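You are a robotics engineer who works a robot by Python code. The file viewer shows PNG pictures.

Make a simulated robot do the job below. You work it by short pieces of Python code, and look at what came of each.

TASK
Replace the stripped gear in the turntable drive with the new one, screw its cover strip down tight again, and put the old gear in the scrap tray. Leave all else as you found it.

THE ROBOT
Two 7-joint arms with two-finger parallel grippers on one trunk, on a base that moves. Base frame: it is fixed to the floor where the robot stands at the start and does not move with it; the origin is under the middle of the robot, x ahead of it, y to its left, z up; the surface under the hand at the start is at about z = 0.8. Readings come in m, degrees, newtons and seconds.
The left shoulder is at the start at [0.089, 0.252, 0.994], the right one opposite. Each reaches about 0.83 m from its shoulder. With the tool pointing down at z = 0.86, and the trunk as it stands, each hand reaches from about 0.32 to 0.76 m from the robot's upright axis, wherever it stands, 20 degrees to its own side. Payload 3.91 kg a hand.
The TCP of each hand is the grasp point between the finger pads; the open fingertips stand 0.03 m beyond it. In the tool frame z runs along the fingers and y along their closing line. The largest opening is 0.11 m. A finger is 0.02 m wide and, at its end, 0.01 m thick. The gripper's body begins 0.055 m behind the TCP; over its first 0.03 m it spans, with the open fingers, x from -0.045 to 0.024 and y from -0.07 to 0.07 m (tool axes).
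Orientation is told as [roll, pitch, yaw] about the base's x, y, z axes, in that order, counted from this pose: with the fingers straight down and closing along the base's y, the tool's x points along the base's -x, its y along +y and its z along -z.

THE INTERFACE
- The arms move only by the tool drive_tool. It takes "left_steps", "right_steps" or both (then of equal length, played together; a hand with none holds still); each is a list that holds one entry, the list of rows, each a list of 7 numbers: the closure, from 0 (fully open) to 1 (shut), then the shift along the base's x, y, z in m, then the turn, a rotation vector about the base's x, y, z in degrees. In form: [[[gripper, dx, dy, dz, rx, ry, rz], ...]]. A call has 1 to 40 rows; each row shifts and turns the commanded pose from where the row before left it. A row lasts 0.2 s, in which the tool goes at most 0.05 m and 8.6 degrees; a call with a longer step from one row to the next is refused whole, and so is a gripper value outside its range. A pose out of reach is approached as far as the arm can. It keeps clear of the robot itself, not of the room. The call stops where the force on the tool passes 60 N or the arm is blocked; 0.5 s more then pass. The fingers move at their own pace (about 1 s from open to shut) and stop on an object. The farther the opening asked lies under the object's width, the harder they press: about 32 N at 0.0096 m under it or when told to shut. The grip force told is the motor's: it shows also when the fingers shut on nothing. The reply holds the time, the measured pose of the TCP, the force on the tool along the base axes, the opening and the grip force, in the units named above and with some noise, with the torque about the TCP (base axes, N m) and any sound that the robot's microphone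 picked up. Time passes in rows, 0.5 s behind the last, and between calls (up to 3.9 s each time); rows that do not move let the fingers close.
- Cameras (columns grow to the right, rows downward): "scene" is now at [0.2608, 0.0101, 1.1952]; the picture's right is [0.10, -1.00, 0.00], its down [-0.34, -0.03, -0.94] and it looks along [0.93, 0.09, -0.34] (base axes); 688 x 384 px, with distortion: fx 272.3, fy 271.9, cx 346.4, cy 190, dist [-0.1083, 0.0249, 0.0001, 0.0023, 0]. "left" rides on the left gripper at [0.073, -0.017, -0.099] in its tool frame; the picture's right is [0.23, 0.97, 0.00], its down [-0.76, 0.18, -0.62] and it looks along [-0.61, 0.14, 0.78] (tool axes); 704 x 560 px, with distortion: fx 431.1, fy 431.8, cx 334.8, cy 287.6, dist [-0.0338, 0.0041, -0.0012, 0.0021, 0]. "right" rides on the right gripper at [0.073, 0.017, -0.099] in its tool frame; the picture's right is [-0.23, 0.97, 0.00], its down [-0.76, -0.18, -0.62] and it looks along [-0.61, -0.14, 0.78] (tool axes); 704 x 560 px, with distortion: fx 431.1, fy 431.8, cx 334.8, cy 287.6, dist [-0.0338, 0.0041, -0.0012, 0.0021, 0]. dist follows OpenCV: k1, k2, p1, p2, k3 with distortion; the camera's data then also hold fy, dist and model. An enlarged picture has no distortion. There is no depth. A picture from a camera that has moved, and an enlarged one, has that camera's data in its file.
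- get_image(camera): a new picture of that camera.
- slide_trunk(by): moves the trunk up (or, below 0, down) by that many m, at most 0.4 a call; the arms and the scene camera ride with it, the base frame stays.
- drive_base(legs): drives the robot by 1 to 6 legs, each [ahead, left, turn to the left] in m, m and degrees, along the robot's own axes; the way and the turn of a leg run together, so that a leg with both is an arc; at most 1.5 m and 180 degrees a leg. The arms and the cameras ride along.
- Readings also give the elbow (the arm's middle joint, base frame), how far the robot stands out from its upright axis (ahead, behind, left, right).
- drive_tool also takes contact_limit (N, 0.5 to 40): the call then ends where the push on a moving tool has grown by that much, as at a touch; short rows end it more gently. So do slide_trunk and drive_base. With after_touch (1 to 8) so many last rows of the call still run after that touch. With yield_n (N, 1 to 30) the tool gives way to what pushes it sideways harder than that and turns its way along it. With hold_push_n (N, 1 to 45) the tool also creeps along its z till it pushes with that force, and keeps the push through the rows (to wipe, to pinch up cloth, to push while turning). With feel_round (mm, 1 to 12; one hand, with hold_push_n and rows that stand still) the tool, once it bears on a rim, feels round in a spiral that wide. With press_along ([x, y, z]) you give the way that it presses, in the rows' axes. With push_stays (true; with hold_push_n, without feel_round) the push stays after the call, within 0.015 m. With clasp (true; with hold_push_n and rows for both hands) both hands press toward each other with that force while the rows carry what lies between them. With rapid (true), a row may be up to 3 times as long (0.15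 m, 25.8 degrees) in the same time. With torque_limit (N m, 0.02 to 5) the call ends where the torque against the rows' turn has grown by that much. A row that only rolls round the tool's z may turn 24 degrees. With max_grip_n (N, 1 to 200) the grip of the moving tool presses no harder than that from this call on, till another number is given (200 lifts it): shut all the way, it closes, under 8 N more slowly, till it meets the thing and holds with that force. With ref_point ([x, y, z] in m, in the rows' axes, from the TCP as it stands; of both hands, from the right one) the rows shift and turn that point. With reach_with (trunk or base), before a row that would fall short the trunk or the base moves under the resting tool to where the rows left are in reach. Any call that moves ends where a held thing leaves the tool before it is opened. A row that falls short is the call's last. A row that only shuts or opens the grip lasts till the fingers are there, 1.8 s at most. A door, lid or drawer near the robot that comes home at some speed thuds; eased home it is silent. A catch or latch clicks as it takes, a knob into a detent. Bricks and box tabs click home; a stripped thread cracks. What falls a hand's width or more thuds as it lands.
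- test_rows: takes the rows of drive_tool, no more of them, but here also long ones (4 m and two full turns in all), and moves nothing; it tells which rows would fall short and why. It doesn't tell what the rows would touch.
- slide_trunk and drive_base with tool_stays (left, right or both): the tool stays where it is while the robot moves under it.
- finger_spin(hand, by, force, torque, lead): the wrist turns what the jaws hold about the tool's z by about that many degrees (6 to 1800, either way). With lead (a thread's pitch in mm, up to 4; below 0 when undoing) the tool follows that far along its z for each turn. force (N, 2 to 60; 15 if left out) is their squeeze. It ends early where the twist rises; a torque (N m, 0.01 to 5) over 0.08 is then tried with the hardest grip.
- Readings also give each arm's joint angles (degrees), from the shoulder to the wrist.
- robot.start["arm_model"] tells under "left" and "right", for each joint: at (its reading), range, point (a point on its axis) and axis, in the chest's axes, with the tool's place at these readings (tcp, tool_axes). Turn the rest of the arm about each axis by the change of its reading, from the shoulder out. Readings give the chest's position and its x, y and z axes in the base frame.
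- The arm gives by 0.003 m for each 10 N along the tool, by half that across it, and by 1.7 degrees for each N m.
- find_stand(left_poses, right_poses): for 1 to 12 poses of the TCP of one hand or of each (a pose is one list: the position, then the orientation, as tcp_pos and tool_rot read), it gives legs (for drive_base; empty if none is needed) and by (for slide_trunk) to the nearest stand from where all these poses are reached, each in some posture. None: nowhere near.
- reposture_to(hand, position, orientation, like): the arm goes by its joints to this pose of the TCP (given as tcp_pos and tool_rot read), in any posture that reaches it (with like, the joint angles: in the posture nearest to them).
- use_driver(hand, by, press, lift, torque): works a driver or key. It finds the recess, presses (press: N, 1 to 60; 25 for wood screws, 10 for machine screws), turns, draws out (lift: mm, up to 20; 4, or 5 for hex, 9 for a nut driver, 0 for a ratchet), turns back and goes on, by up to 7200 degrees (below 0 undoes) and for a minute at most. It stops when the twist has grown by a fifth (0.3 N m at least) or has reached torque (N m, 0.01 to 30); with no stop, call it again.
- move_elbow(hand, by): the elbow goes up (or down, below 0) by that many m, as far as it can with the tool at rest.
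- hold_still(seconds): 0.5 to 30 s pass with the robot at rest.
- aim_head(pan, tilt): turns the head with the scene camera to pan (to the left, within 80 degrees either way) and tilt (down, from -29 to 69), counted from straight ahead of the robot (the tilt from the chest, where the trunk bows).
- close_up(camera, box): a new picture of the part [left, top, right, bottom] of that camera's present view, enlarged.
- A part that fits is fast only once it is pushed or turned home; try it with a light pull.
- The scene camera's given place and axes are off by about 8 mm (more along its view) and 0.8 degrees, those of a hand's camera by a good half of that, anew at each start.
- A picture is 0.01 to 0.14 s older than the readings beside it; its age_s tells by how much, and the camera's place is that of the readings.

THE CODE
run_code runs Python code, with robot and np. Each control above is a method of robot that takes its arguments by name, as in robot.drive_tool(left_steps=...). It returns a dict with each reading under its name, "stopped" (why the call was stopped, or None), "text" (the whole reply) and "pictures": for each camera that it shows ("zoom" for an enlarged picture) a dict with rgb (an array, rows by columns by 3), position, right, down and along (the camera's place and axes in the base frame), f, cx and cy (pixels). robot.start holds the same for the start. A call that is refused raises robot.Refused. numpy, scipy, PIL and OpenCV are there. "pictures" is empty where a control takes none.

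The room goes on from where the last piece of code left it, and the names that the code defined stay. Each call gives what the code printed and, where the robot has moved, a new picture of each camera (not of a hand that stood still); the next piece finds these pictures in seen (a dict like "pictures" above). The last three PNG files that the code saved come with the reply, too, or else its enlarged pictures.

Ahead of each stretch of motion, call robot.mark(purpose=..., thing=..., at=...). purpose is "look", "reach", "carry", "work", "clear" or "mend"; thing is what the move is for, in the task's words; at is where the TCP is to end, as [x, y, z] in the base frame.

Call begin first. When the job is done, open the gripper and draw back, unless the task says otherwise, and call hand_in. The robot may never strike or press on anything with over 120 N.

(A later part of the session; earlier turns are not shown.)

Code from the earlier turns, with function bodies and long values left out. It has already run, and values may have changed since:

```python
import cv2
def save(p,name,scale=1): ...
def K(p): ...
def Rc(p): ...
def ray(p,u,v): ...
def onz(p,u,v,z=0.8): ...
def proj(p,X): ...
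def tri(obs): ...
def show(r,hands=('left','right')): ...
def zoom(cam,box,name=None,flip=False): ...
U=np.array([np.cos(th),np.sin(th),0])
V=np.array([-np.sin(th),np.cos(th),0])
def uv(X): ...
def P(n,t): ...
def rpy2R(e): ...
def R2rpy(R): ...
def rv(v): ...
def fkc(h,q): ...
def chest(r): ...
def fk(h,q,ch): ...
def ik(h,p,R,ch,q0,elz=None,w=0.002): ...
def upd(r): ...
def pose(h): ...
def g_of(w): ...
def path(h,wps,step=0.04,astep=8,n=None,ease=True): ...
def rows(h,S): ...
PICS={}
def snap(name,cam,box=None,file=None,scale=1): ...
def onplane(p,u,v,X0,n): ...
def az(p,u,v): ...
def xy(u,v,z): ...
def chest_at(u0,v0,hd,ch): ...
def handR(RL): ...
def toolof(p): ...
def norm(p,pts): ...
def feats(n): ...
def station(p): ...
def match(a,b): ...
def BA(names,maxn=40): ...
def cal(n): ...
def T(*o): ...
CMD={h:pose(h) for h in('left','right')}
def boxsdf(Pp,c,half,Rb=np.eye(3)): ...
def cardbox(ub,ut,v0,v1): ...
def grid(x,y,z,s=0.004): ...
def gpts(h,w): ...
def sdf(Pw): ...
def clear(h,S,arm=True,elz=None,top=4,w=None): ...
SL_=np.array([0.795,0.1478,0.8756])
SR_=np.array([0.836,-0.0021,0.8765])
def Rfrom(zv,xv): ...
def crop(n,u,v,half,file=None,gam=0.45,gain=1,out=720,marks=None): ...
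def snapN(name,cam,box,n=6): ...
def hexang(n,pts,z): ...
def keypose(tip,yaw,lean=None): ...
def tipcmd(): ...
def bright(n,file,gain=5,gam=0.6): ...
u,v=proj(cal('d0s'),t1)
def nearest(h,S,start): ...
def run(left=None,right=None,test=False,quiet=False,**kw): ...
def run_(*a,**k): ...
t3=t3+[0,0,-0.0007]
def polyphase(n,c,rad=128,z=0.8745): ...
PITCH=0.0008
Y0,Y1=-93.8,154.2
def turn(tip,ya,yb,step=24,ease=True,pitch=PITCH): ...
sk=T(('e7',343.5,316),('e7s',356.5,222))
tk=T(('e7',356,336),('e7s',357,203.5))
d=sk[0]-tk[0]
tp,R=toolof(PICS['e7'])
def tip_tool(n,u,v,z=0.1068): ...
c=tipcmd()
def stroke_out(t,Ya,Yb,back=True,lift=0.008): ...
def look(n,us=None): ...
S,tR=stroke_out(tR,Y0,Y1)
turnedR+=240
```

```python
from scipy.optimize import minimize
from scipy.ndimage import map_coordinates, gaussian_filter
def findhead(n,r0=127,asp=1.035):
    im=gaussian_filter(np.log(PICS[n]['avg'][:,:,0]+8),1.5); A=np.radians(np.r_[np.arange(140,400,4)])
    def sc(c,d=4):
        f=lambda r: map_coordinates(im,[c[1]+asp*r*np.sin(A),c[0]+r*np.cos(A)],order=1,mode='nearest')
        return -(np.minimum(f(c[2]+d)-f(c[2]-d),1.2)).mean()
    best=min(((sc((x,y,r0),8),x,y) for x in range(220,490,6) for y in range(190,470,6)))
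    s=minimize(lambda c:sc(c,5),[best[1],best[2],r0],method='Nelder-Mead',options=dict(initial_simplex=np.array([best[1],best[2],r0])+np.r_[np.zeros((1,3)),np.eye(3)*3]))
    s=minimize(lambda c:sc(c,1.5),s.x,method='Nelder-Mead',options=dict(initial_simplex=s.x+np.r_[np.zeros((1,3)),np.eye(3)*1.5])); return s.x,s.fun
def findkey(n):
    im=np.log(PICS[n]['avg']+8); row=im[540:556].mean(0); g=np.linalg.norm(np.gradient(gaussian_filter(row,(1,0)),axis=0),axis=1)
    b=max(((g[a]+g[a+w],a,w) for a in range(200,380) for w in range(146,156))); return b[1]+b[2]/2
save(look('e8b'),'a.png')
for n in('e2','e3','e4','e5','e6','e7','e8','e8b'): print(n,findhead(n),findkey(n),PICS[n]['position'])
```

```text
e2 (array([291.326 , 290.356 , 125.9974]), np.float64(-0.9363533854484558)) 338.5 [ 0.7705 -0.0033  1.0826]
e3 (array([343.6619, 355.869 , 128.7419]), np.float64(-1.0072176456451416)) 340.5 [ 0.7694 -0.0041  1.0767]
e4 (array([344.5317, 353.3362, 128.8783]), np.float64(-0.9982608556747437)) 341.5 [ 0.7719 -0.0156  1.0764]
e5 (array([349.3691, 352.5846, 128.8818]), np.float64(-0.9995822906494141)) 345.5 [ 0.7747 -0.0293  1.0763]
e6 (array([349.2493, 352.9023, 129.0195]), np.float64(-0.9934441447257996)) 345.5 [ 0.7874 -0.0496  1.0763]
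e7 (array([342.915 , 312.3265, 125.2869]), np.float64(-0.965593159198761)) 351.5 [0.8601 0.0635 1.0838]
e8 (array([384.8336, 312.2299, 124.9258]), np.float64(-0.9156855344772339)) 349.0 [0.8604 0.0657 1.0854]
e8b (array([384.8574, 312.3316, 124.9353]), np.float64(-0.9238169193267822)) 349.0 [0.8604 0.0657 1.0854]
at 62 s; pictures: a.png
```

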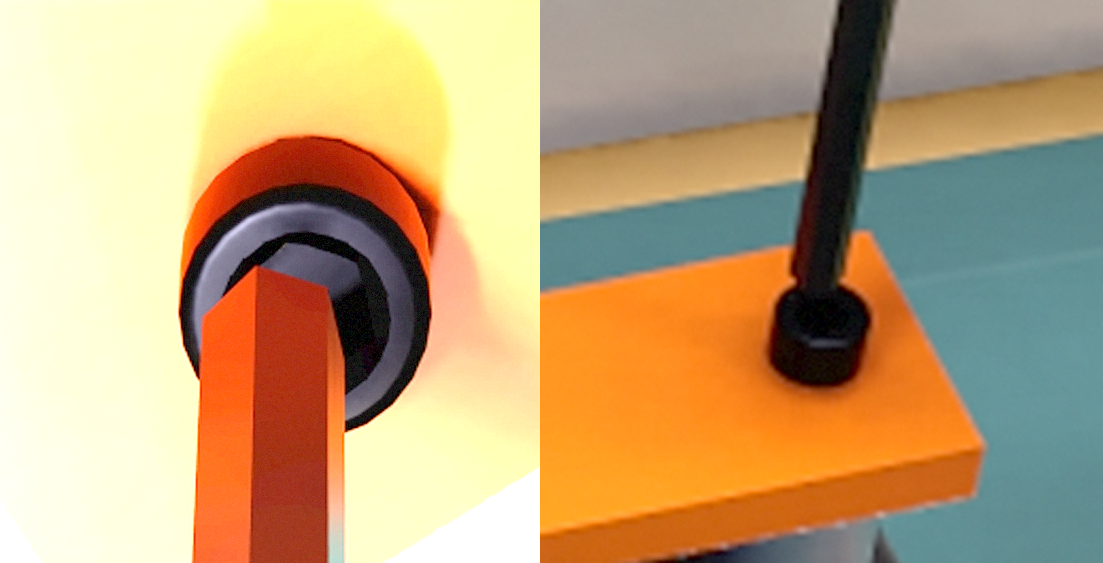

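```python
def offset(n):
    (cx,cy,rr),q=findhead(n); kx=findkey(n); h=(128.9/rr-1)*0.2033/0.86
    ref=tip_tool(n,kx+3.5,353.5,0.1043); X=tip_tool(n,cx,cy,0.1043+h); return (X-ref)*[1,1,0],h,q
for n in('e2','e3','e7','e8'): print(n,offset(n))
ims=[]; last='e8'
for i in range(4):
    d,h,q=offset(last)
    if np.linalg.norm(d)>0.002 or q>-0.6 or not 0.005<h<0.0095: print('check',d,h,q); break
    tR=tR+0.6*(CMD['right'][1]@d)
    S,tR=stroke_out(tR,Y0,Y1); r=run_(right=S,rapid=True); turnedR+=240
    last='e9_%d'%i; im=look(last); ims.append(cv2.resize(im,None,fx=.55,fy=.55,interpolation=cv2.INTER_AREA)); print(turnedR,tR,offset(last))
    if r['stopped']: break
while len(ims)<4: ims.append(ims[-1]*0)
save(np.vstack([np.hstack(ims[:2]),np.hstack(ims[2:])]),'a.png')
```

```text
e2 (array([ 0.0006, -0.0016,  0.    ]), np.float64(0.0054458911597001355), np.float64(-0.9363533854484558))
e3 (array([-0.0002, -0.    ,  0.    ]), np.float64(0.00029024793883660616), np.float64(-1.0072176456451416))
e7 (array([-0.0008, -0.0006,  0.    ]), np.float64(0.006817357061967205), np.float64(-0.965593159198761))
e8 (array([-0.0014,  0.0008,  0.    ]), np.float64(0.007520271863606115), np.float64(-0.9156855344772339))
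right t 68.0 [0.8363, -0.0078, 0.9868] [0.2, -0.1, -93.9] err [-2.5  0.8  0.9] F [-0.4, 0.0, -0.7] M [-0.01, 0.01, -0.02] w 0.0034 32.1 q [92.2, 39.7, -89.6, 68.5, 86.0, -83.5, 141.2] el(uv) [ 0.55  -0.336  1.215]
609 [ 0.8403 -0.0036  0.8711] (array([-0.0006,  0.0006,  0.    ]), np.float64(0.006985406439632483), np.float64(-0.9924783706665039))
right t 74.2 [0.8369, -0.0081, 0.9882] [-0.4, -0.1, -93.9] err [-2.2  0.9  1.8] F [-0.4, -0.2, 0.0] M [0.02, -0.03, -0.01] w 0.0034 31.6 q [92.1, 39.6, -88.6, 68.3, 85.7, -84.3, 141.0] el(uv) [ 0.549 -0.334  1.21 ]
849 [ 0.8406 -0.004   0.8716] (array([0.0003, 0.0001, 0.    ]), np.float64(0.006618228984429579), np.float64(-0.9949207305908203))
right t 80.5 [0.8377, -0.0079, 0.9893] [0.0, -0.1, -93.9] err [-1.5  0.9  2.4] F [0.5, -0.9, 0.0] M [-0.02, 0.01, -0.01] w 0.0034 31.6 q [92.1, 39.7, -88.4, 68.6, 85.5, -84.5, 141.2] el(uv) [ 0.551 -0.336  1.211]
1089 [ 0.8407 -0.0038  0.8721] (array([-0.0006,  0.0002,  0.    ]), np.float64(0.008564602117609538), np.float64(-0.9872517585754395))
right t 86.7 [0.8378, -0.0084, 0.9896] [0.0, 0.1, -93.5] err [-1.4  0.8  2.1] F [-0.6, -0.8, -0.2] M [0.03, -0.05, 0.03] w 0.0034 32.2 q [92.7, 39.6, -90.0, 68.2, 86.7, -83.6, 140.6] el(uv) [ 0.55  -0.336  1.219]
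1329 [ 0.8408 -0.0042  0.8727] (array([-0.0005,  0.0007,  0.    ]), np.float64(0.008078480647278518), np.float64(-0.9985966682434082))
at 87 s; pictures: scene, right, a.png
```

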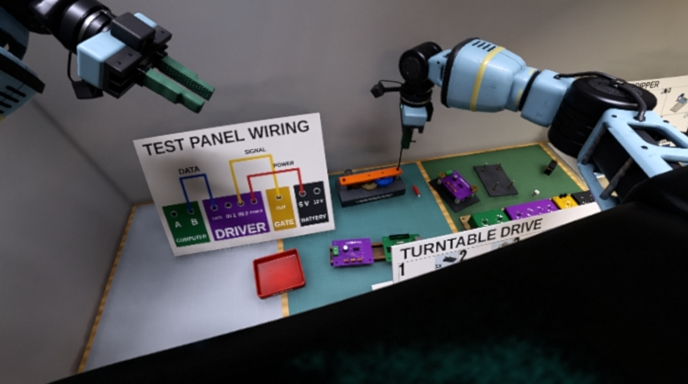

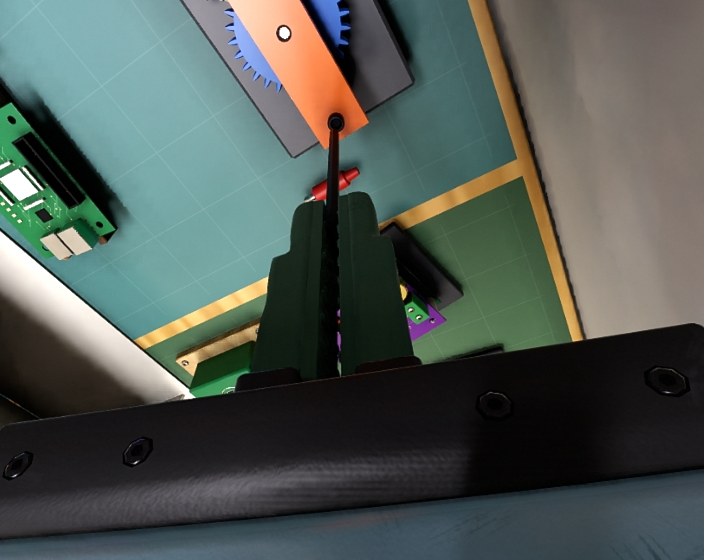

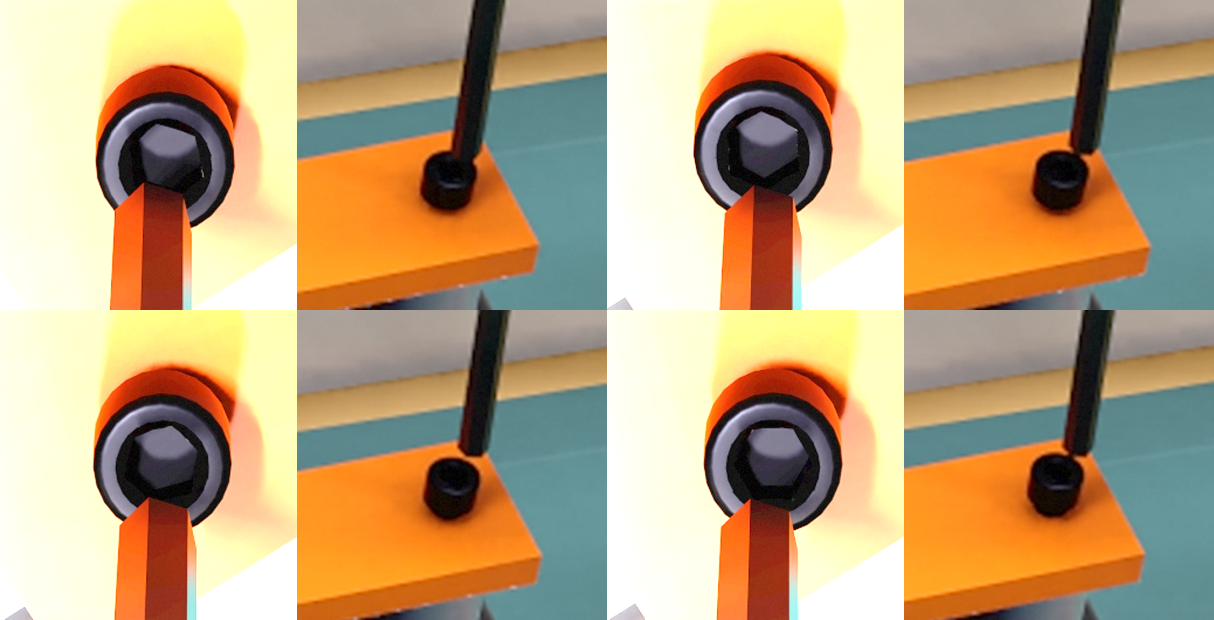

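```python
A=[];b=[];nm=['e2','e3','e4','e5','e6','e7','e8','e9_0','e9_1','e9_2','e9_3']
errs={'e2':(-.4476,.9536),'e3':(.05,.84),'e4':(-1.3,.2),'e5':(-1.4,1.2),'e6':(-1.8,.9),'e7':(-.4,-.7),'e8':(0,1.4),'e9_0':(-2.5,.8),'e9_1':(-2.2,.9),'e9_2':(-1.5,.9),'e9_3':(-1.4,.8)}
for n in nm:
    (cx,cy,rr),q=findhead(n); h=(128.9/rr-1)*0.2033/0.86; X=tip_tool(n,cx,cy,0.1043+h); st=PICS[n]['st']; R=rpy2R([0,0,st['right_tool_rot'][2]])
    pc=np.array(st['right_tcp_pos'])-np.r_[errs[n],0]/1000; tp,Rt=toolof(PICS[n])
    print(n,round(rr,1),X,'S by cmd',(pc+R@X)[:2],'S by cam',tp+Rt@X)
    A.append(np.c_[np.eye(2),-R[:2,:2]]); b.append((pc+R@X)[:2])
k=np.linalg.lstsq(np.vstack(A),np.concatenate(b),rcond=None)[0]; print(k)
ims=[crop(dict(rgb=PICS[n+'s']['avg']),365,235,60,gam=.6,gain=1.3,out=400) for n in('e3','e7','e8','e9_0','e9_1','e9_2','e9_3','e2')]
save(np.vstack([np.hstack(ims[:4]),np.hstack(ims[4:])]),'a.png'); bright('e9_3','b.png',4)
snap('e9w','right',[290,100,390,230],'c.png')
```

```text
e2 126.0 [ 0.0061 -0.0005  0.1097] S by cmd [ 0.8396 -0.0012] S by cam [ 0.839  -0.001   0.8737]
e3 128.7 [0.0053 0.001  0.1046] S by cmd [ 0.8404 -0.0009] S by cam [0.8381 0.0001 0.8729]
e4 128.9 [0.0055 0.0011 0.1043] S by cmd [ 0.8402 -0.0009] S by cam [0.8397 0.0014 0.8732]
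e5 128.9 [0.0055 0.0013 0.1043] S by cmd [ 0.8399 -0.0007] S by cam [ 0.8389 -0.0009  0.8733]
e6 129.0 [0.0056 0.0013 0.1041] S by cmd [ 0.8397 -0.0009] S by cam [ 0.8375 -0.0016  0.8733]
e7 125.3 [0.0046 0.0008 0.1111] S by cmd [ 0.8401 -0.0026] S by cam [ 0.8393 -0.0043  0.8739]
e8 124.9 [0.0041 0.0021 0.1118] S by cmd [ 0.8408 -0.0039] S by cam [ 0.8404 -0.0026  0.8748]
e9_0 125.2 [0.0048 0.0021 0.1113] S by cmd [ 0.8412 -0.004 ] S by cam [ 0.8391 -0.003   0.8757]
e9_1 125.4 [0.0057 0.0017 0.1109] S by cmd [ 0.8412 -0.0034] S by cam [ 0.8378 -0.003   0.877 ]
e9_2 124.4 [0.0048 0.0019 0.1129] S by cmd [ 0.8414 -0.0042] S by cam [ 0.838  -0.0035  0.8788]
e9_3 124.6 [0.0049 0.0022 0.1124] S by cmd [ 0.8417 -0.0044] S by cam [ 0.8389 -0.0034  0.8773]
[ 0.8398 -0.0026  0.001  -0.0013]
at 87 s; pictures: a.png, b.png, c.png
```

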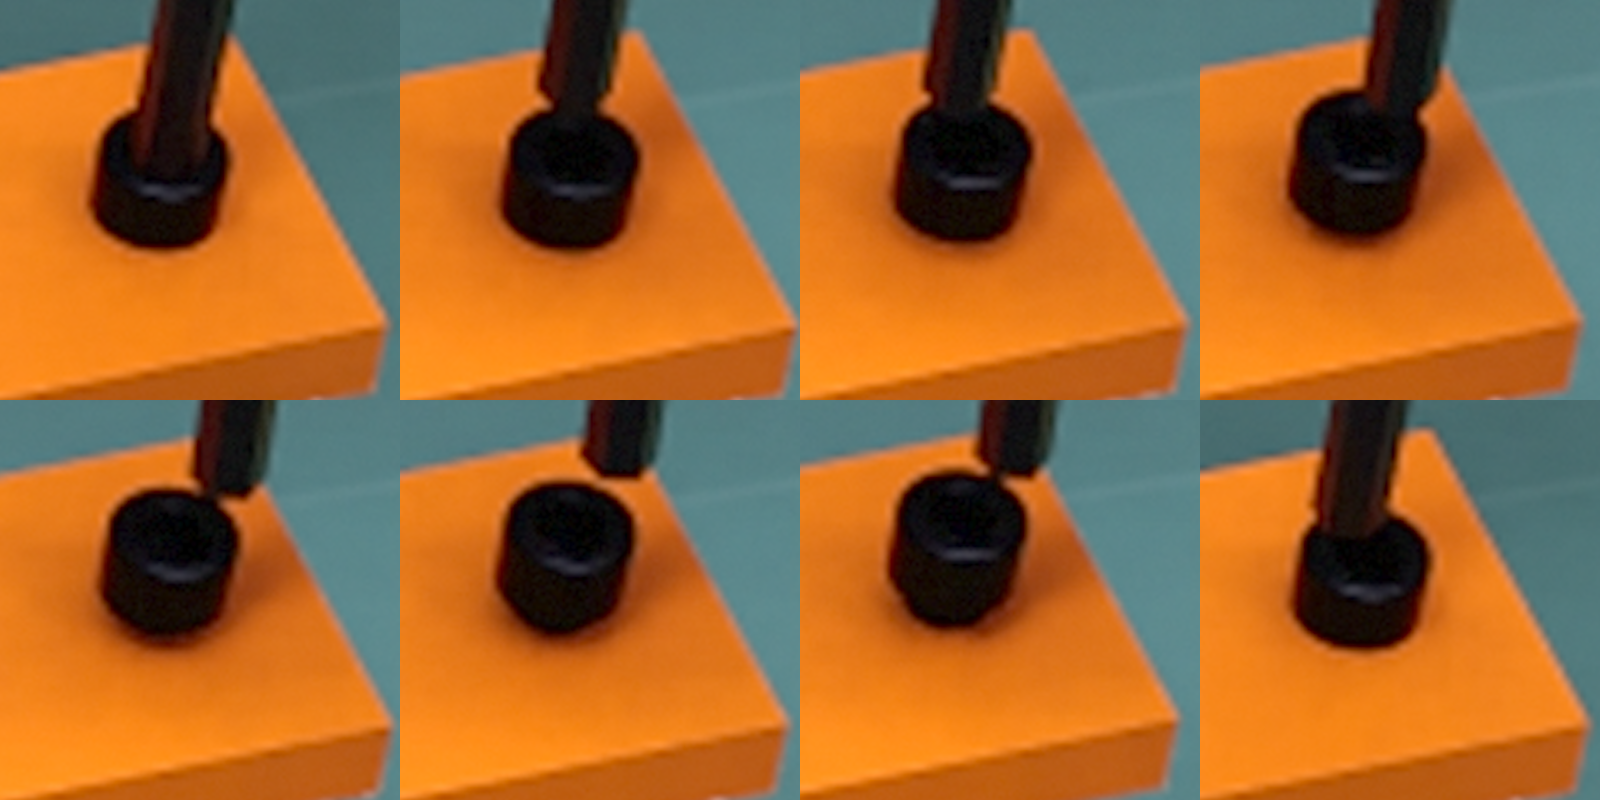

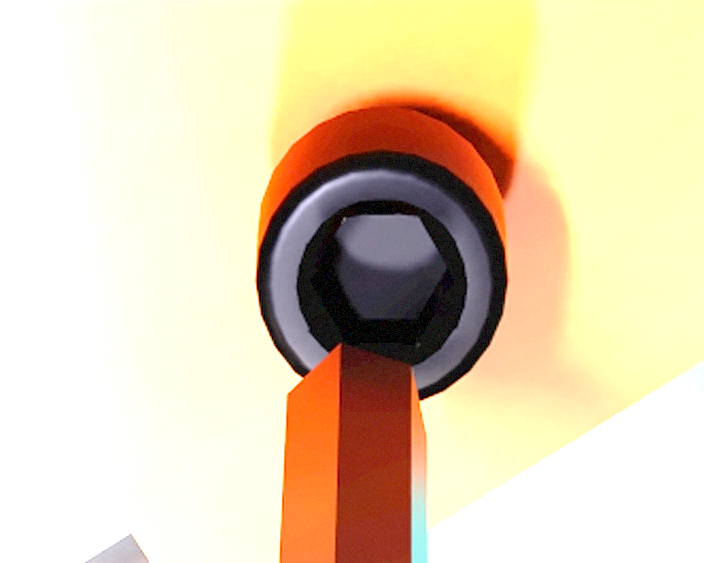

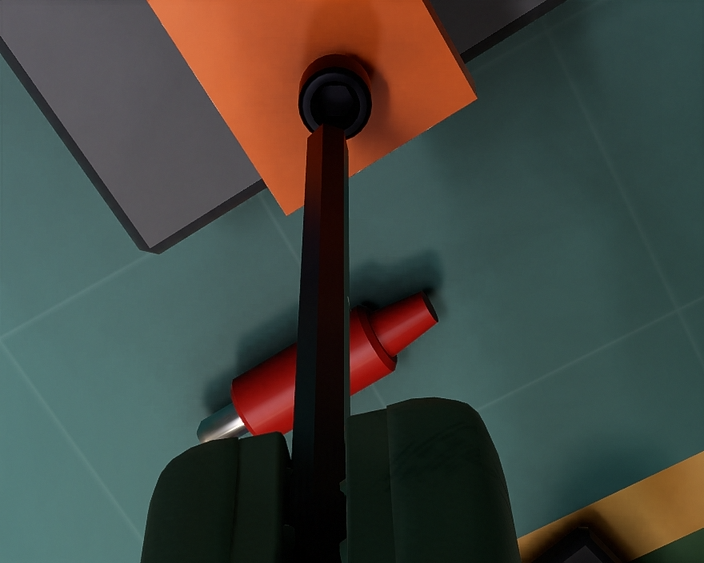

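```python
BIAS=np.array([0.001,-0.0013,0])
KV=np.array([(-76,140),(-70.5,-21),(-16,-72),(54.5,-51),(70.5,21),(71,140)],float)
def findtip(n):
    im=gaussian_filter(np.log(PICS[n]['avg']+8),(1.2,1.2,0)); Pp=[];Nn=[]
    for a,b in list(zip(KV[:-1],KV[1:]))+[(KV[2],KV[2]+[-3,200])]:
        t=(b-a)/np.linalg.norm(b-a)
        for f in np.linspace(.1,.9,10): Pp.append(a+(b-a)*f); Nn.append([t[1],-t[0]])
    Pp=np.array(Pp);Nn=np.array(Nn)
    def sc(c,d):
        g=lambda Q: np.stack([map_coordinates(im[:,:,k],[Q[:,1],Q[:,0]],order=1,mode='nearest') for k in range(3)],1)
        return -np.minimum(np.linalg.norm(g(Pp+c+d*Nn)-g(Pp+c-d*Nn),axis=1),0.5).mean()
    best=min((sc(np.array([x,y]),3.5),x,y) for x in range(300,410,4) for y in range(150,520,4))
    best=min((sc(np.array([x,y]),1.5),x,y) for x in range(best[1]-4,best[1]+5) for y in range(best[2]-5,best[2]+6)); return np.array(best[1:],float),best[0]
def rise(n):
    im=PICS[n+'s']['avg']; org=(im[:,:,0]>90)&(im[:,:,0]>1.6*im[:,:,1]); dark=(im[:,:,0]<45).astype(np.uint8)
    # reference: lower right corner of the strip; head: template on its front rim
    return im
def tmatch(a,b,box):
    g=lambda n: np.log(PICS[n]['avg']+8).astype(np.float32); t=g(a)[box[1]:box[3],box[0]:box[2]]; m=cv2.matchTemplate(g(b),t,cv2.TM_SQDIFF); y,x=np.unravel_index(m.argmin(),m.shape)
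    sub=lambda a,b,c:0.5*(a-c)/(a-2*b+c)
    return np.array([x+sub(*m[y,x-1:x+2])-box[0],y+sub(*m[y-1:y+2,x])-box[1]])
p=cal('e7s'); k=proj(p,SR_+[0,0,0.001])-proj(p,SR_); print(k)
for n in('e2','e7','e8','e9_0','e9_1','e9_2','e9_3'):
    d=tmatch('e9_2s',n+'s',(330,205,358,222))-tmatch('e9_2s',n+'s',(395,250,440,305)); print(n,findtip(n),d,d@k/(k@k))
```

```text
[ 0.714  -3.4688]
e2 (array([341., 326.]), np.float32(-0.44597343)) [-1.7467  9.2577] -2.6598105850057365
e7 (array([354., 336.]), np.float32(-0.47200584)) [-1.6751  7.5298] -2.177862574115236
e8 (array([352., 337.]), np.float32(-0.49414456)) [-0.9865  5.2354] -1.5040927997495486
e9_0 (array([357., 403.]), np.float32(-0.46670723)) [-0.3018  3.0095] -0.849509812122181
e9_1 (array([362., 408.]), np.float32(-0.46475646)) [-0.3546  1.8223] -0.524186882719806
e9_2 (array([365., 411.]), np.float32(-0.49792847)) [-0.0013  0.0285] -0.007956852307301046
e9_3 (array([356., 415.]), np.float32(-0.47847292)) [ 0.8172 -2.2288] 0.6629395818135594
at 87 s; pictures: none, as the robot has not moved
```

```python
PITCH=0.001
def meas(n):
    (cx,cy,rr),q=findhead(n); (kx,ky),q2=findtip(n); h=(128.9/rr-1)*0.2033/0.86
    tip=tip_tool(n,kx,ky,0.1068)+BIAS; X=tip_tool(n,cx,cy,0.1043+h)+BIAS; p,R=CMD['right']
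    return tip,p+R@X,h,(round(float(q),2),round(float(q2),2))
def riseR(n):
    d=tmatch('e9_2s',n+'s',(330,205,358,222))-tmatch('e9_2s',n+'s',(395,250,440,305)); return float(d@k/(k@k))+2.66
tip,Sx,h,q=meas('e9_3'); print(tip,Sx,h,q); TIP=tip
CR=np.array([0.8398,-0.0026]); tR=np.r_[CR*0.5+Sx[:2]*0.5,0.873]
S,tR=stroke_out(tR,Y0+17,Y1,back=False); S+=turn(tR+[0,0,0.008],Y1-8,Y0,pitch=0)
r=run_(right=S,rapid=True); ims=[look('f1')]; print(meas('f1'),riseR('f1'))
tip,Sx,h,q=meas('f1'); TIP=tip; tR[:2]=CR*0.5+Sx[:2]*0.5
if riseR('f1')>3.8 and np.linalg.norm(Sx[:2]-CR)<0.002:
    S,tR=stroke_out(tR,Y0,Y1); r=run_(right=S,rapid=True); ims.append(look('f2')); print(meas('f2'),riseR('f2'))
save(np.vstack(ims),'a.png',0.8)
```

```text
[ 0.0037 -0.0005  0.1068] [ 0.8405 -0.0033  0.8751] 0.008078480647278518 (-1.0, -0.48)
right t 92.8 [0.8371, -0.005, 0.9908] [-0.1, 0.0, -93.5] err [-3.3  1.7  2.4] F [-0.9, -0.1, -0.2] M [0.03, 0.03, -0.01] w 0.0034 32.4 q [93.1, 39.1, -89.9, 67.7, 86.8, -84.1, 140.7] el(uv) [ 0.549 -0.333  1.218]
(array([ 0.0035, -0.0004,  0.1068]), array([ 0.8406, -0.0038,  0.8729]), np.float64(0.011208356542821582), (-0.97, -0.5)) 3.7954343492952254
at 93 s; pictures: scene, a.png
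```

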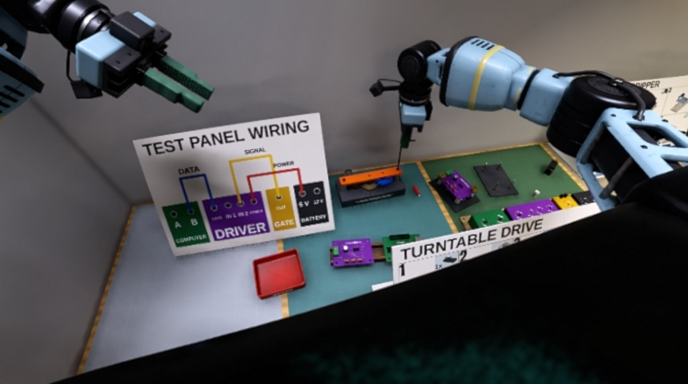

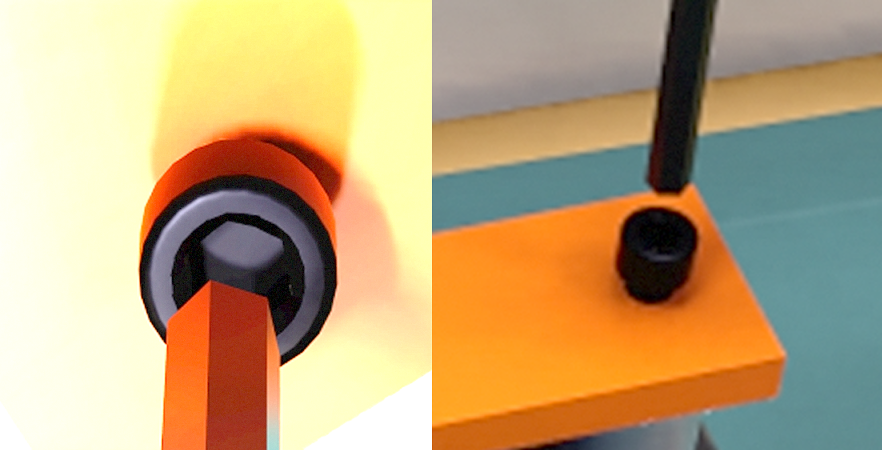

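```python
def tfind(ref,c,box,n,win=45):
    g=lambda n: np.clip(PICS[n]['avg'].max(2),0,70).astype(np.float32); c=np.array(c); x0,y0=int(c[0])+box[0],int(c[1])+box[1]
    t=g(ref)[y0:int(c[1])+box[3],x0:int(c[0])+box[2]]; m=cv2.matchTemplate(g(n),t,cv2.TM_SQDIFF)
    mm=m.copy(); mm[:max(0,y0-win)]=1e18; mm[y0+win:]=1e18; mm[:,:x0-win]=1e18; mm[:,x0+win:]=1e18
    y,x=np.unravel_index(mm.argmin(),m.shape); sub=lambda a,b,c:0.5*(a-c)/(a-2*b+c)
    return c+[x+sub(*m[y,x-1:x+2])-x0,y+sub(*m[y-1:y+2,x])-y0]
def meas2(n):
    (cx,cy,rr),q=findhead(n); (kx,ky),q2=findtip(n)
    a=tfind('f1s',(360.5,182.4),(-15,-18,15,8),n+'s'); b=tfind('f1s',(355.9,210),(-27,-9,27,22),n+'s')
    d=T((n,cx,cy+4),(n+'s',*b))[0]-T((n,kx,ky),(n+'s',*a))[0]
    return tip_tool(n,kx,ky,0.1068)+BIAS,d
for n in('e2','e7','e8','e9_0','e9_1','e9_2','e9_3','f1'): print(n,meas2(n))
def plan_from(n,C):
    global TIP
    TIP,d=meas2(n); s=tipcmd()+d; return np.r_[0.6*s[:2]+0.4*C,s[2]-0.0038],s
ims=[];last='f1'; prev=riseR('f1')
for i in range(2):
    tR,s=plan_from(last,CR); print(tR,s)
    if np.linalg.norm(s[:2]-CR)>0.0025: break
    S,tR=stroke_out(tR,Y0,Y1); r=run_(right=S,rapid=True); last='f2_%d'%i; ims.append(look(last)); now=riseR(last); print(now,meas2(last))
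    if now-prev<0.3: break
    prev=now
if ims: save(np.vstack(ims),'a.png',0.8)
```

```text
e2 (array([ 0.0066, -0.0003,  0.1068]), array([ 0.0027, -0.0018, -0.0113]))
e7 (array([0.0062, 0.    , 0.1068]), array([-0.001 , -0.0012, -0.0083]))
e8 (array([ 0.0061, -0.0001,  0.1068]), array([ 0.0003, -0.0019, -0.009 ]))
e9_0 (array([ 0.0041, -0.0003,  0.1068]), array([ 0.0007,  0.0006, -0.0097]))
e9_1 (array([ 0.0039, -0.0002,  0.1068]), array([ 0.0006,  0.0022, -0.0063]))
e9_2 (array([ 0.0038, -0.0002,  0.1068]), array([ 0.0008,  0.0017, -0.0071]))
e9_3 (array([ 0.0037, -0.0005,  0.1068]), array([ 0.0013,  0.0018, -0.007 ]))
f1 (array([ 0.0035, -0.0004,  0.1068]), array([ 0.0004, -0.0005, -0.0083]))
[ 0.8403 -0.0032  0.8696] [ 0.8406 -0.0036  0.8734]
right t 99.2 [0.8379, -0.0067, 0.9875] [-0.1, 0.1, -93.5] err [-2.6  0.1  2.5] F [-1.3, 0.5, 0.0] M [0.01, -0.04, 0.03] w 0.0034 31.6 q [93.0, 39.3, -90.3, 67.7, 86.9, -83.5, 140.6] el(uv) [ 0.55  -0.335  1.216]
4.086859088580344 (array([ 0.0032, -0.0006,  0.1068]), array([ 0.0004,  0.0005, -0.0066]))
at 99 s; pictures: scene, right, a.png
```

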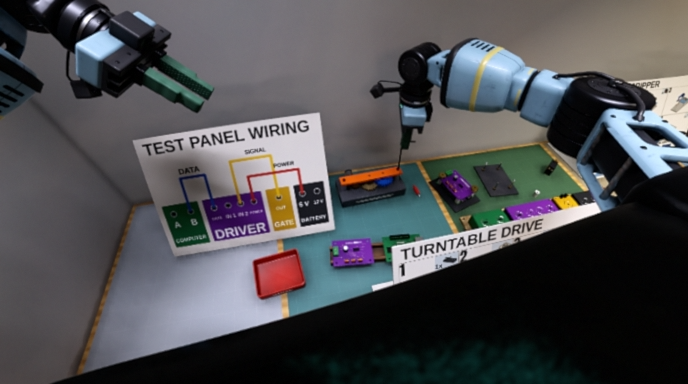

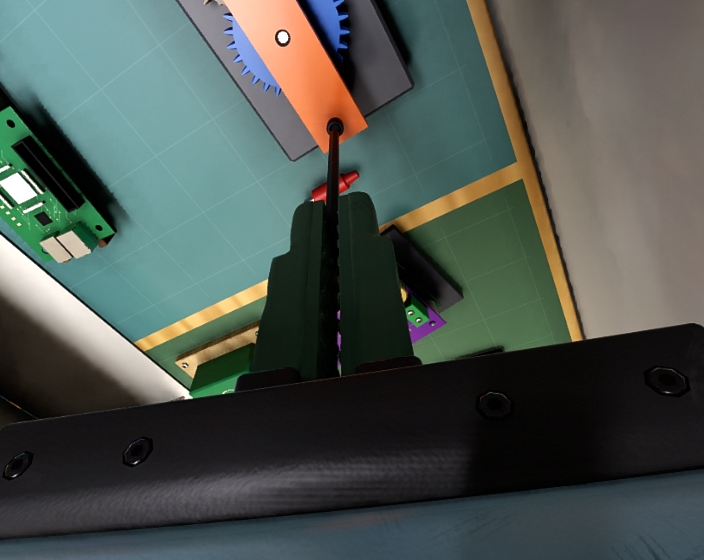

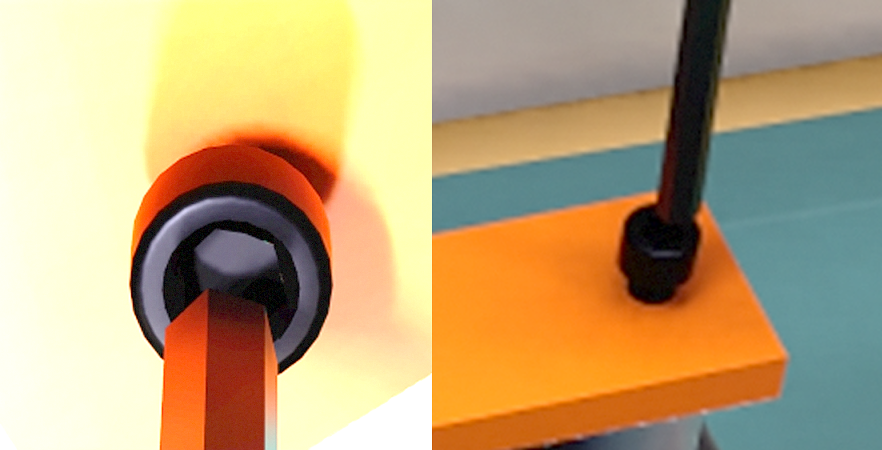

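```python
PITCH=0.0008
snapN('f3s','scene',[365,125,437,180],2); bright('f3s','a.png',1.5)
snapN('f3w','right',[305,100,385,164],2); bright('f3w','b.png',1.5)
crop(dict(rgb=PICS['f2_0s']['avg']),360,210,45,'c.png',gam=.5,gain=3)
tp,R=toolof(PICS['f3w']); print(tp,CMD['right'][0])
```

```text
[ 0.8379 -0.0068  0.9891] [ 0.8405 -0.0068  0.985 ]
at 99 s; pictures: a.png, b.png, c.png
```

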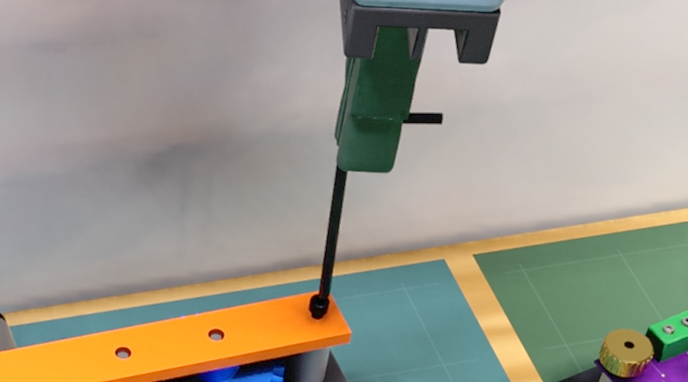

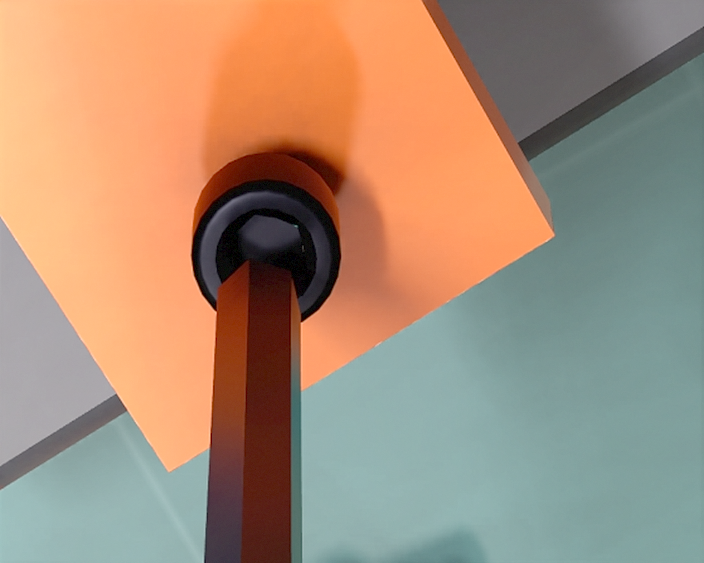

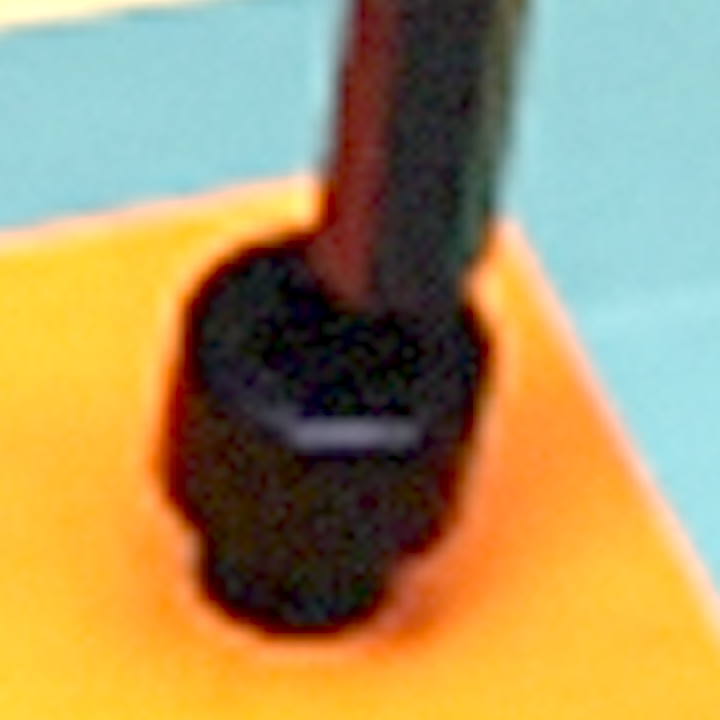

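```python
n='f2_0'; (cx,cy,rr),q=findhead(n); (kx,ky),q2=findtip(n)
a=T((n,cx,cy+4),(n+'s',357.5,206.9)); b=T((n,kx,ky),(n+'s',365,197.2)); print(a,b,a[0]-b[0],R.T@(b[0]-tp),rr)
for uu,vv in[(442,119),(404,118),(340,172),(327,285)]: print(R.T@(onplane(cal('f3s'),uu,vv,b[0],R[:,1])-tp))
c1=onz(cal('f3w'),169,471,0.869);c2=onz(cal('f3w'),553,236,0.869); print(c1,c2,np.linalg.norm(c1-c2))
print(T(('f3w',553,236),('f3s',334,294)),T(('f3w',169,471),('f3s',351,333)))
o,w=ray(cal('f2_0s'),421.5,271);X=onz(cal('f2_0s'),421.5,271,0.869); print([(t,proj(cal('f2_0s'),X-[0,0,t])) for t in(.004,.005,.006)])
crop(dict(rgb=PICS['f2_0s']['avg']),410,280,30,'c.png',gam=.7,gain=1)
```

```text
(array([ 0.8388, -0.0031,  0.8787]), [0.0006, 0.0006]) (array([ 0.8381, -0.004 ,  0.8822]), [0.0006, 0.0006]) [ 0.0007  0.0009 -0.0035] [0.0028 0.0006 0.1069] 125.44983318201301
[-0.0264  0.0006  0.0131]
[-0.0126  0.0006  0.0136]
[0.0067 0.0006 0.0412]
[0.0029 0.0006 0.1012]
[ 0.8287 -0.0173  0.869 ] [ 0.854  -0.0103  0.869 ] 0.026231790831435346
(array([ 0.854 , -0.0113,  0.8668]), [0.0003, 0.0003]) (array([ 0.8289, -0.0161,  0.87  ]), [0.0007, 0.0007])
[(0.004, array([418.2258, 284.4892])), (0.005, array([417.4585, 287.8652])), (0.006, array([416.6927, 291.2344]))]
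at 99 s; pictures: c.png
```

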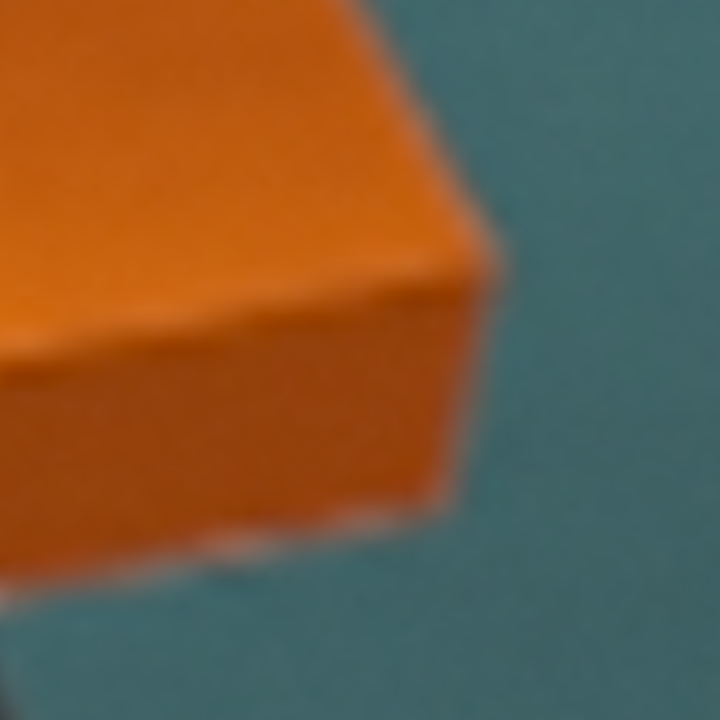

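```python
TIP=tip_tool('f2_0',kx,ky,0.1068)+BIAS
s=tipcmd()+np.array([0.0005,0.0007,-0.0035]); tR=s-[0,0,0.0038]
S,tR=stroke_out(tR,Y0,Y1); r=run_(right=S,rapid=True); save(look('f4'),'a.png'); snapN('f4w','right',[305,100,385,164],2); bright('f4w','b.png',1.5)
def riseW(n):
    hd=np.array([266,252])+tmatch('f3w',n,(195,175,340,215)); c1=np.array([169,471])+tmatch('f3w',n,(140,440,195,495)); c2=np.array([553,236])+tmatch('f3w',n,(520,210,580,270))
    p=cal(n); C1,C2,H=onz(p,*c1,0.869),onz(p,*c2,0.869),onz(p,*hd,0.869); e=(C2-C1)/np.linalg.norm(C2-C1); f=np.cross([0,0,1],e); m=(C1+C2)/2
    o,w=ray(p,*hd); return round((H-m)@e*1000,2),round((H-m)@f*1000,2),round(-(w@f)/w[2],3)
print(riseW('f3w'),riseW('f4w'),riseR('f4'),meas('f4'))
```

```text
right t 105.4 [0.8378, -0.0053, 0.991] [0.0, 0.0, -93.4] err [-3.2  0.8  4.7] F [-0.4, -1.2, -0.4] M [0.0, -0.01, 0.03] w 0.0034 31.9 q [93.6, 39.2, -90.9, 67.9, 87.3, -83.5, 140.7] el(uv) [ 0.55  -0.331  1.218]
(np.float64(-1.35), np.float64(7.92), np.float64(-0.281)) (np.float64(-1.39), np.float64(7.35), np.float64(-0.286)) 4.333256692392381 (array([ 0.0032, -0.0005,  0.1068]), array([ 0.8413, -0.0032,  0.8722]), np.float64(0.009763094172767606), (-0.97, -0.5))
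at 105 s; pictures: scene, a.png, b.png
```

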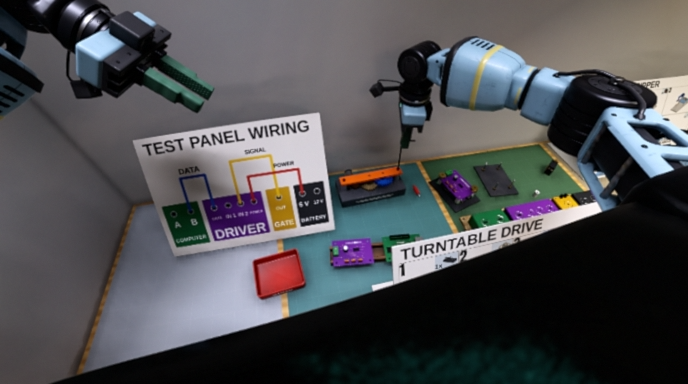

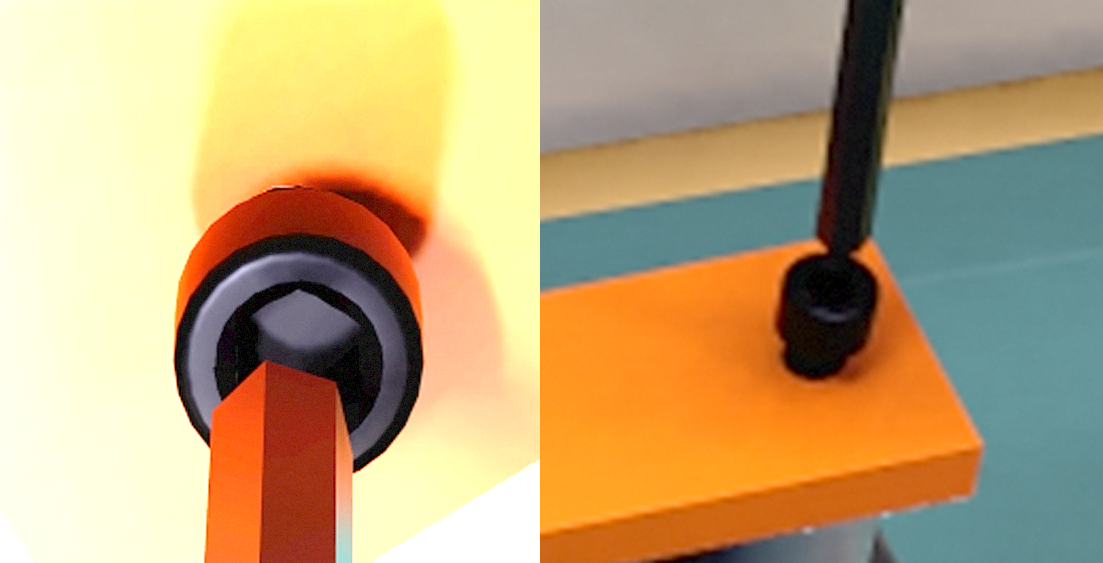

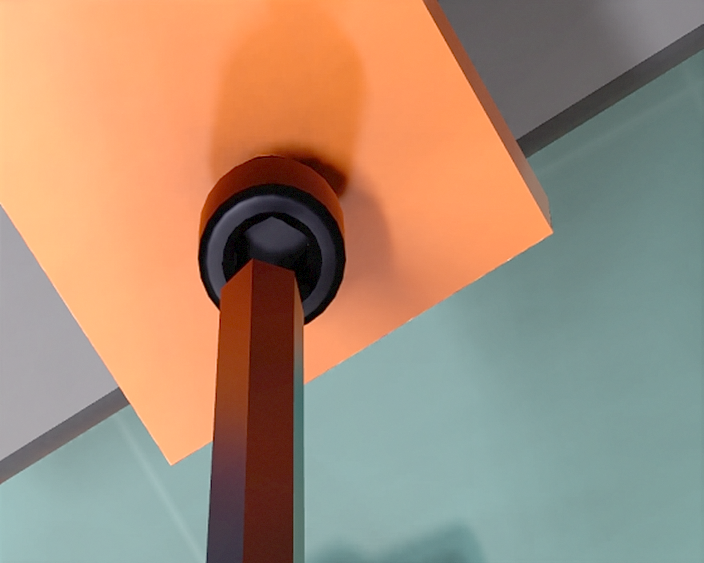

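```python
p=cal('f4s'); E=(SL_-SR_)/np.linalg.norm(SL_-SR_); E[2]=0; Fw=np.cross(E,[0,0,1])
J=np.array([proj(p,SR_+a*0.001)-proj(p,SR_) for a in(E,Fw,np.array([0,0,1]))]).T; print(J)
for n in('e9_1','e9_2','e9_3','f1','f2_0','f4'):
    ref=tmatch('f4s',n+'s',(395,250,440,305)); a=tmatch('f4s',n+'s',(330,200,350,232))-ref; b=tmatch('f4s',n+'s',(345,210,372,226))-ref; c=tmatch('f4s',n+'s',(338,235,366,250))-ref
    print(n,np.linalg.solve(J[:,[0,2]],a),np.linalg.solve(J[:,[0,2]],b),np.linalg.solve(J[:,[0,1]],c))
ims=[crop(dict(rgb=PICS[n+'s']['avg']),*(np.array([360,222])+tmatch('f4s',n+'s',(395,250,440,305))),36,gam=.6,gain=1.6,out=360) for n in('e9_3','f1','f2_0','f4')]
im=np.hstack(ims); im[::30,::3]=255; save(im,'a.png')
```

```text
[[-4.6352 -1.7925  0.7098]
 [ 0.8719 -3.4208 -3.4652]]
e9_1 [ 0.4336 -2.0149] [ 0.4797 -2.0692] [ 0.39   -0.7695]
e9_2 [ 0.4235 -1.575 ] [ 0.4221 -1.6151] [ 0.2956 -0.3789]
e9_3 [ 0.3576 -1.193 ] [ 0.6565 -0.8299] [ 0.0652 -0.1666]
f1 [ 0.4002 -0.7387] [ 0.4644 -0.5288] [ 0.0832 -0.002 ]
f2_0 [ 0.4151 -0.0329] [0.6477 0.0969] [0.0685 0.0037]
f4 [-0.0006 -0.0095] [0.0012 0.0008] [0.0011 0.0005]
at 105 s; pictures: a.png
```

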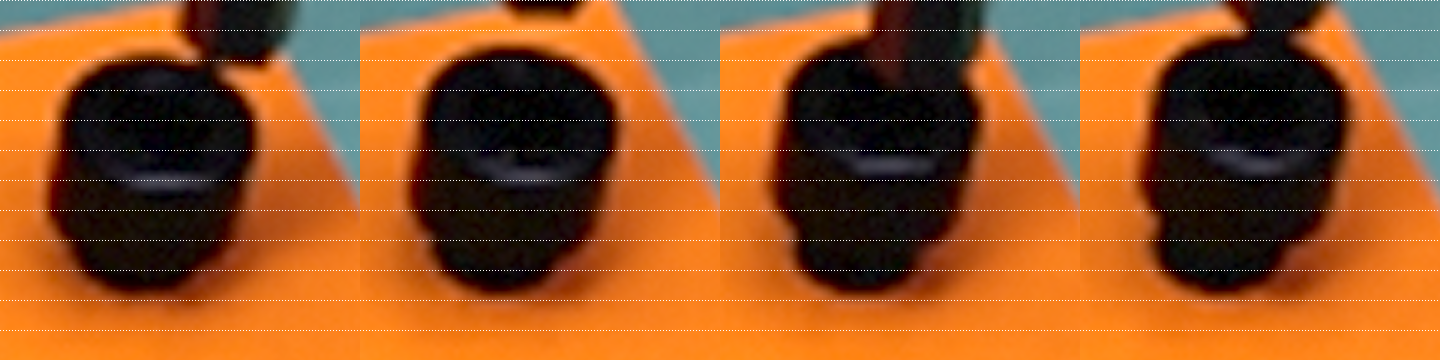

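```python
snapN('g0','scene',[295,100,367,140],2); bright('g0','a.png',1,1)
snapN('g1','scene',[350,30,480,150],2); bright('g1','b.png',1.3,0.6)
im=np.ascontiguousarray((np.clip(PICS['g1']['avg']*1.3/255,0,1)**.6*255).astype(np.uint8)); tp,R=toolof(PICS['f4w'])
for kk,vv in gpts('right',0.004).items():
    q=proj(cal('g1'),vv@R.T+tp); cv2.polylines(im,[cv2.convexHull(q.astype(np.int32))],True,(255,0,0),1)
save(im,'b.png',2)
def Tt(*o): t=T(*o); return uv(t[0]),t[1]
print('top',Tt(('d0s',320,112),('d0l',659,84),('h1r',671,334),('L2',149,373)))
print('Lscrew',Tt(('d0z',191,173),('d0rz',463,213),('e2f',677,56)))
for lean in(0,2,4):
    lv=np.cross([0,0,1],-0.85*V-0.5*U)*lean
    print(lean,[(y,int(1000*clear('right',[keypose(SL_+[0.002,0,-0.004],y,lv)],arm=False,top=1)[0][0][1][0])) for y in range(-120,221,10)])
```

```text
top (array([0.8531, 0.0219, 1.0651]), [0.0017, 0.0013, 0.0011, 0.0004])
Lscrew (array([ 0.8103, -0.0251,  0.8751]), [0.0004, 0.0008, 0.0005])
0 [(-120, 3), (-110, 1), (-100, -1), (-90, -1), (-80, -1), (-70, 9), (-60, 10), (-50, 1), (-40, -1), (-30, -1), (-20, -2), (-10, -1), (0, -1), (10, -2), (20, 2), (30, 8), (40, 6), (50, 3), (60, 5), (70, 6), (80, 6), (90, 3), (100, 6), (110, 13), (120, 4), (130, -1), (140, -1), (150, -1), (160, -1), (170, -2), (180, -1), (190, -4), (200, -4), (210, -4), (220, -5)]
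2 [(-120, 7), (-110, 1), (-100, 0), (-90, 0), (-80, 1), (-70, 13), (-60, 14), (-50, 3), (-40, -1), (-30, -2), (-20, -1), (-10, -1), (0, -2), (10, -2), (20, 6), (30, 12), (40, 11), (50, 9), (60, 11), (70, 12), (80, 12), (90, 9), (100, 11), (110, 17), (120, 8), (130, -1), (140, -1), (150, -1), (160, -1), (170, -1), (180, -1), (190, 0), (200, 0), (210, 0), (220, -1)]
4 [(-120, 8), (-110, 2), (-100, 2), (-90, 2), (-80, 5), (-70, 17), (-60, 18), (-50, 7), (-40, -1), (-30, -1), (-20, -1), (-10, -1), (0, -1), (10, 1), (20, 9), (30, 17), (40, 16), (50, 15), (60, 17), (70, 19), (80, 18), (90, 15), (100, 16), (110, 22), (120, 12), (130, 1), (140, -1), (150, -1), (160, -1), (170, -1), (180, -1), (190, 3), (200, 3), (210, 3), (220, 2)]
at 105 s; pictures: a.png, b.png
```

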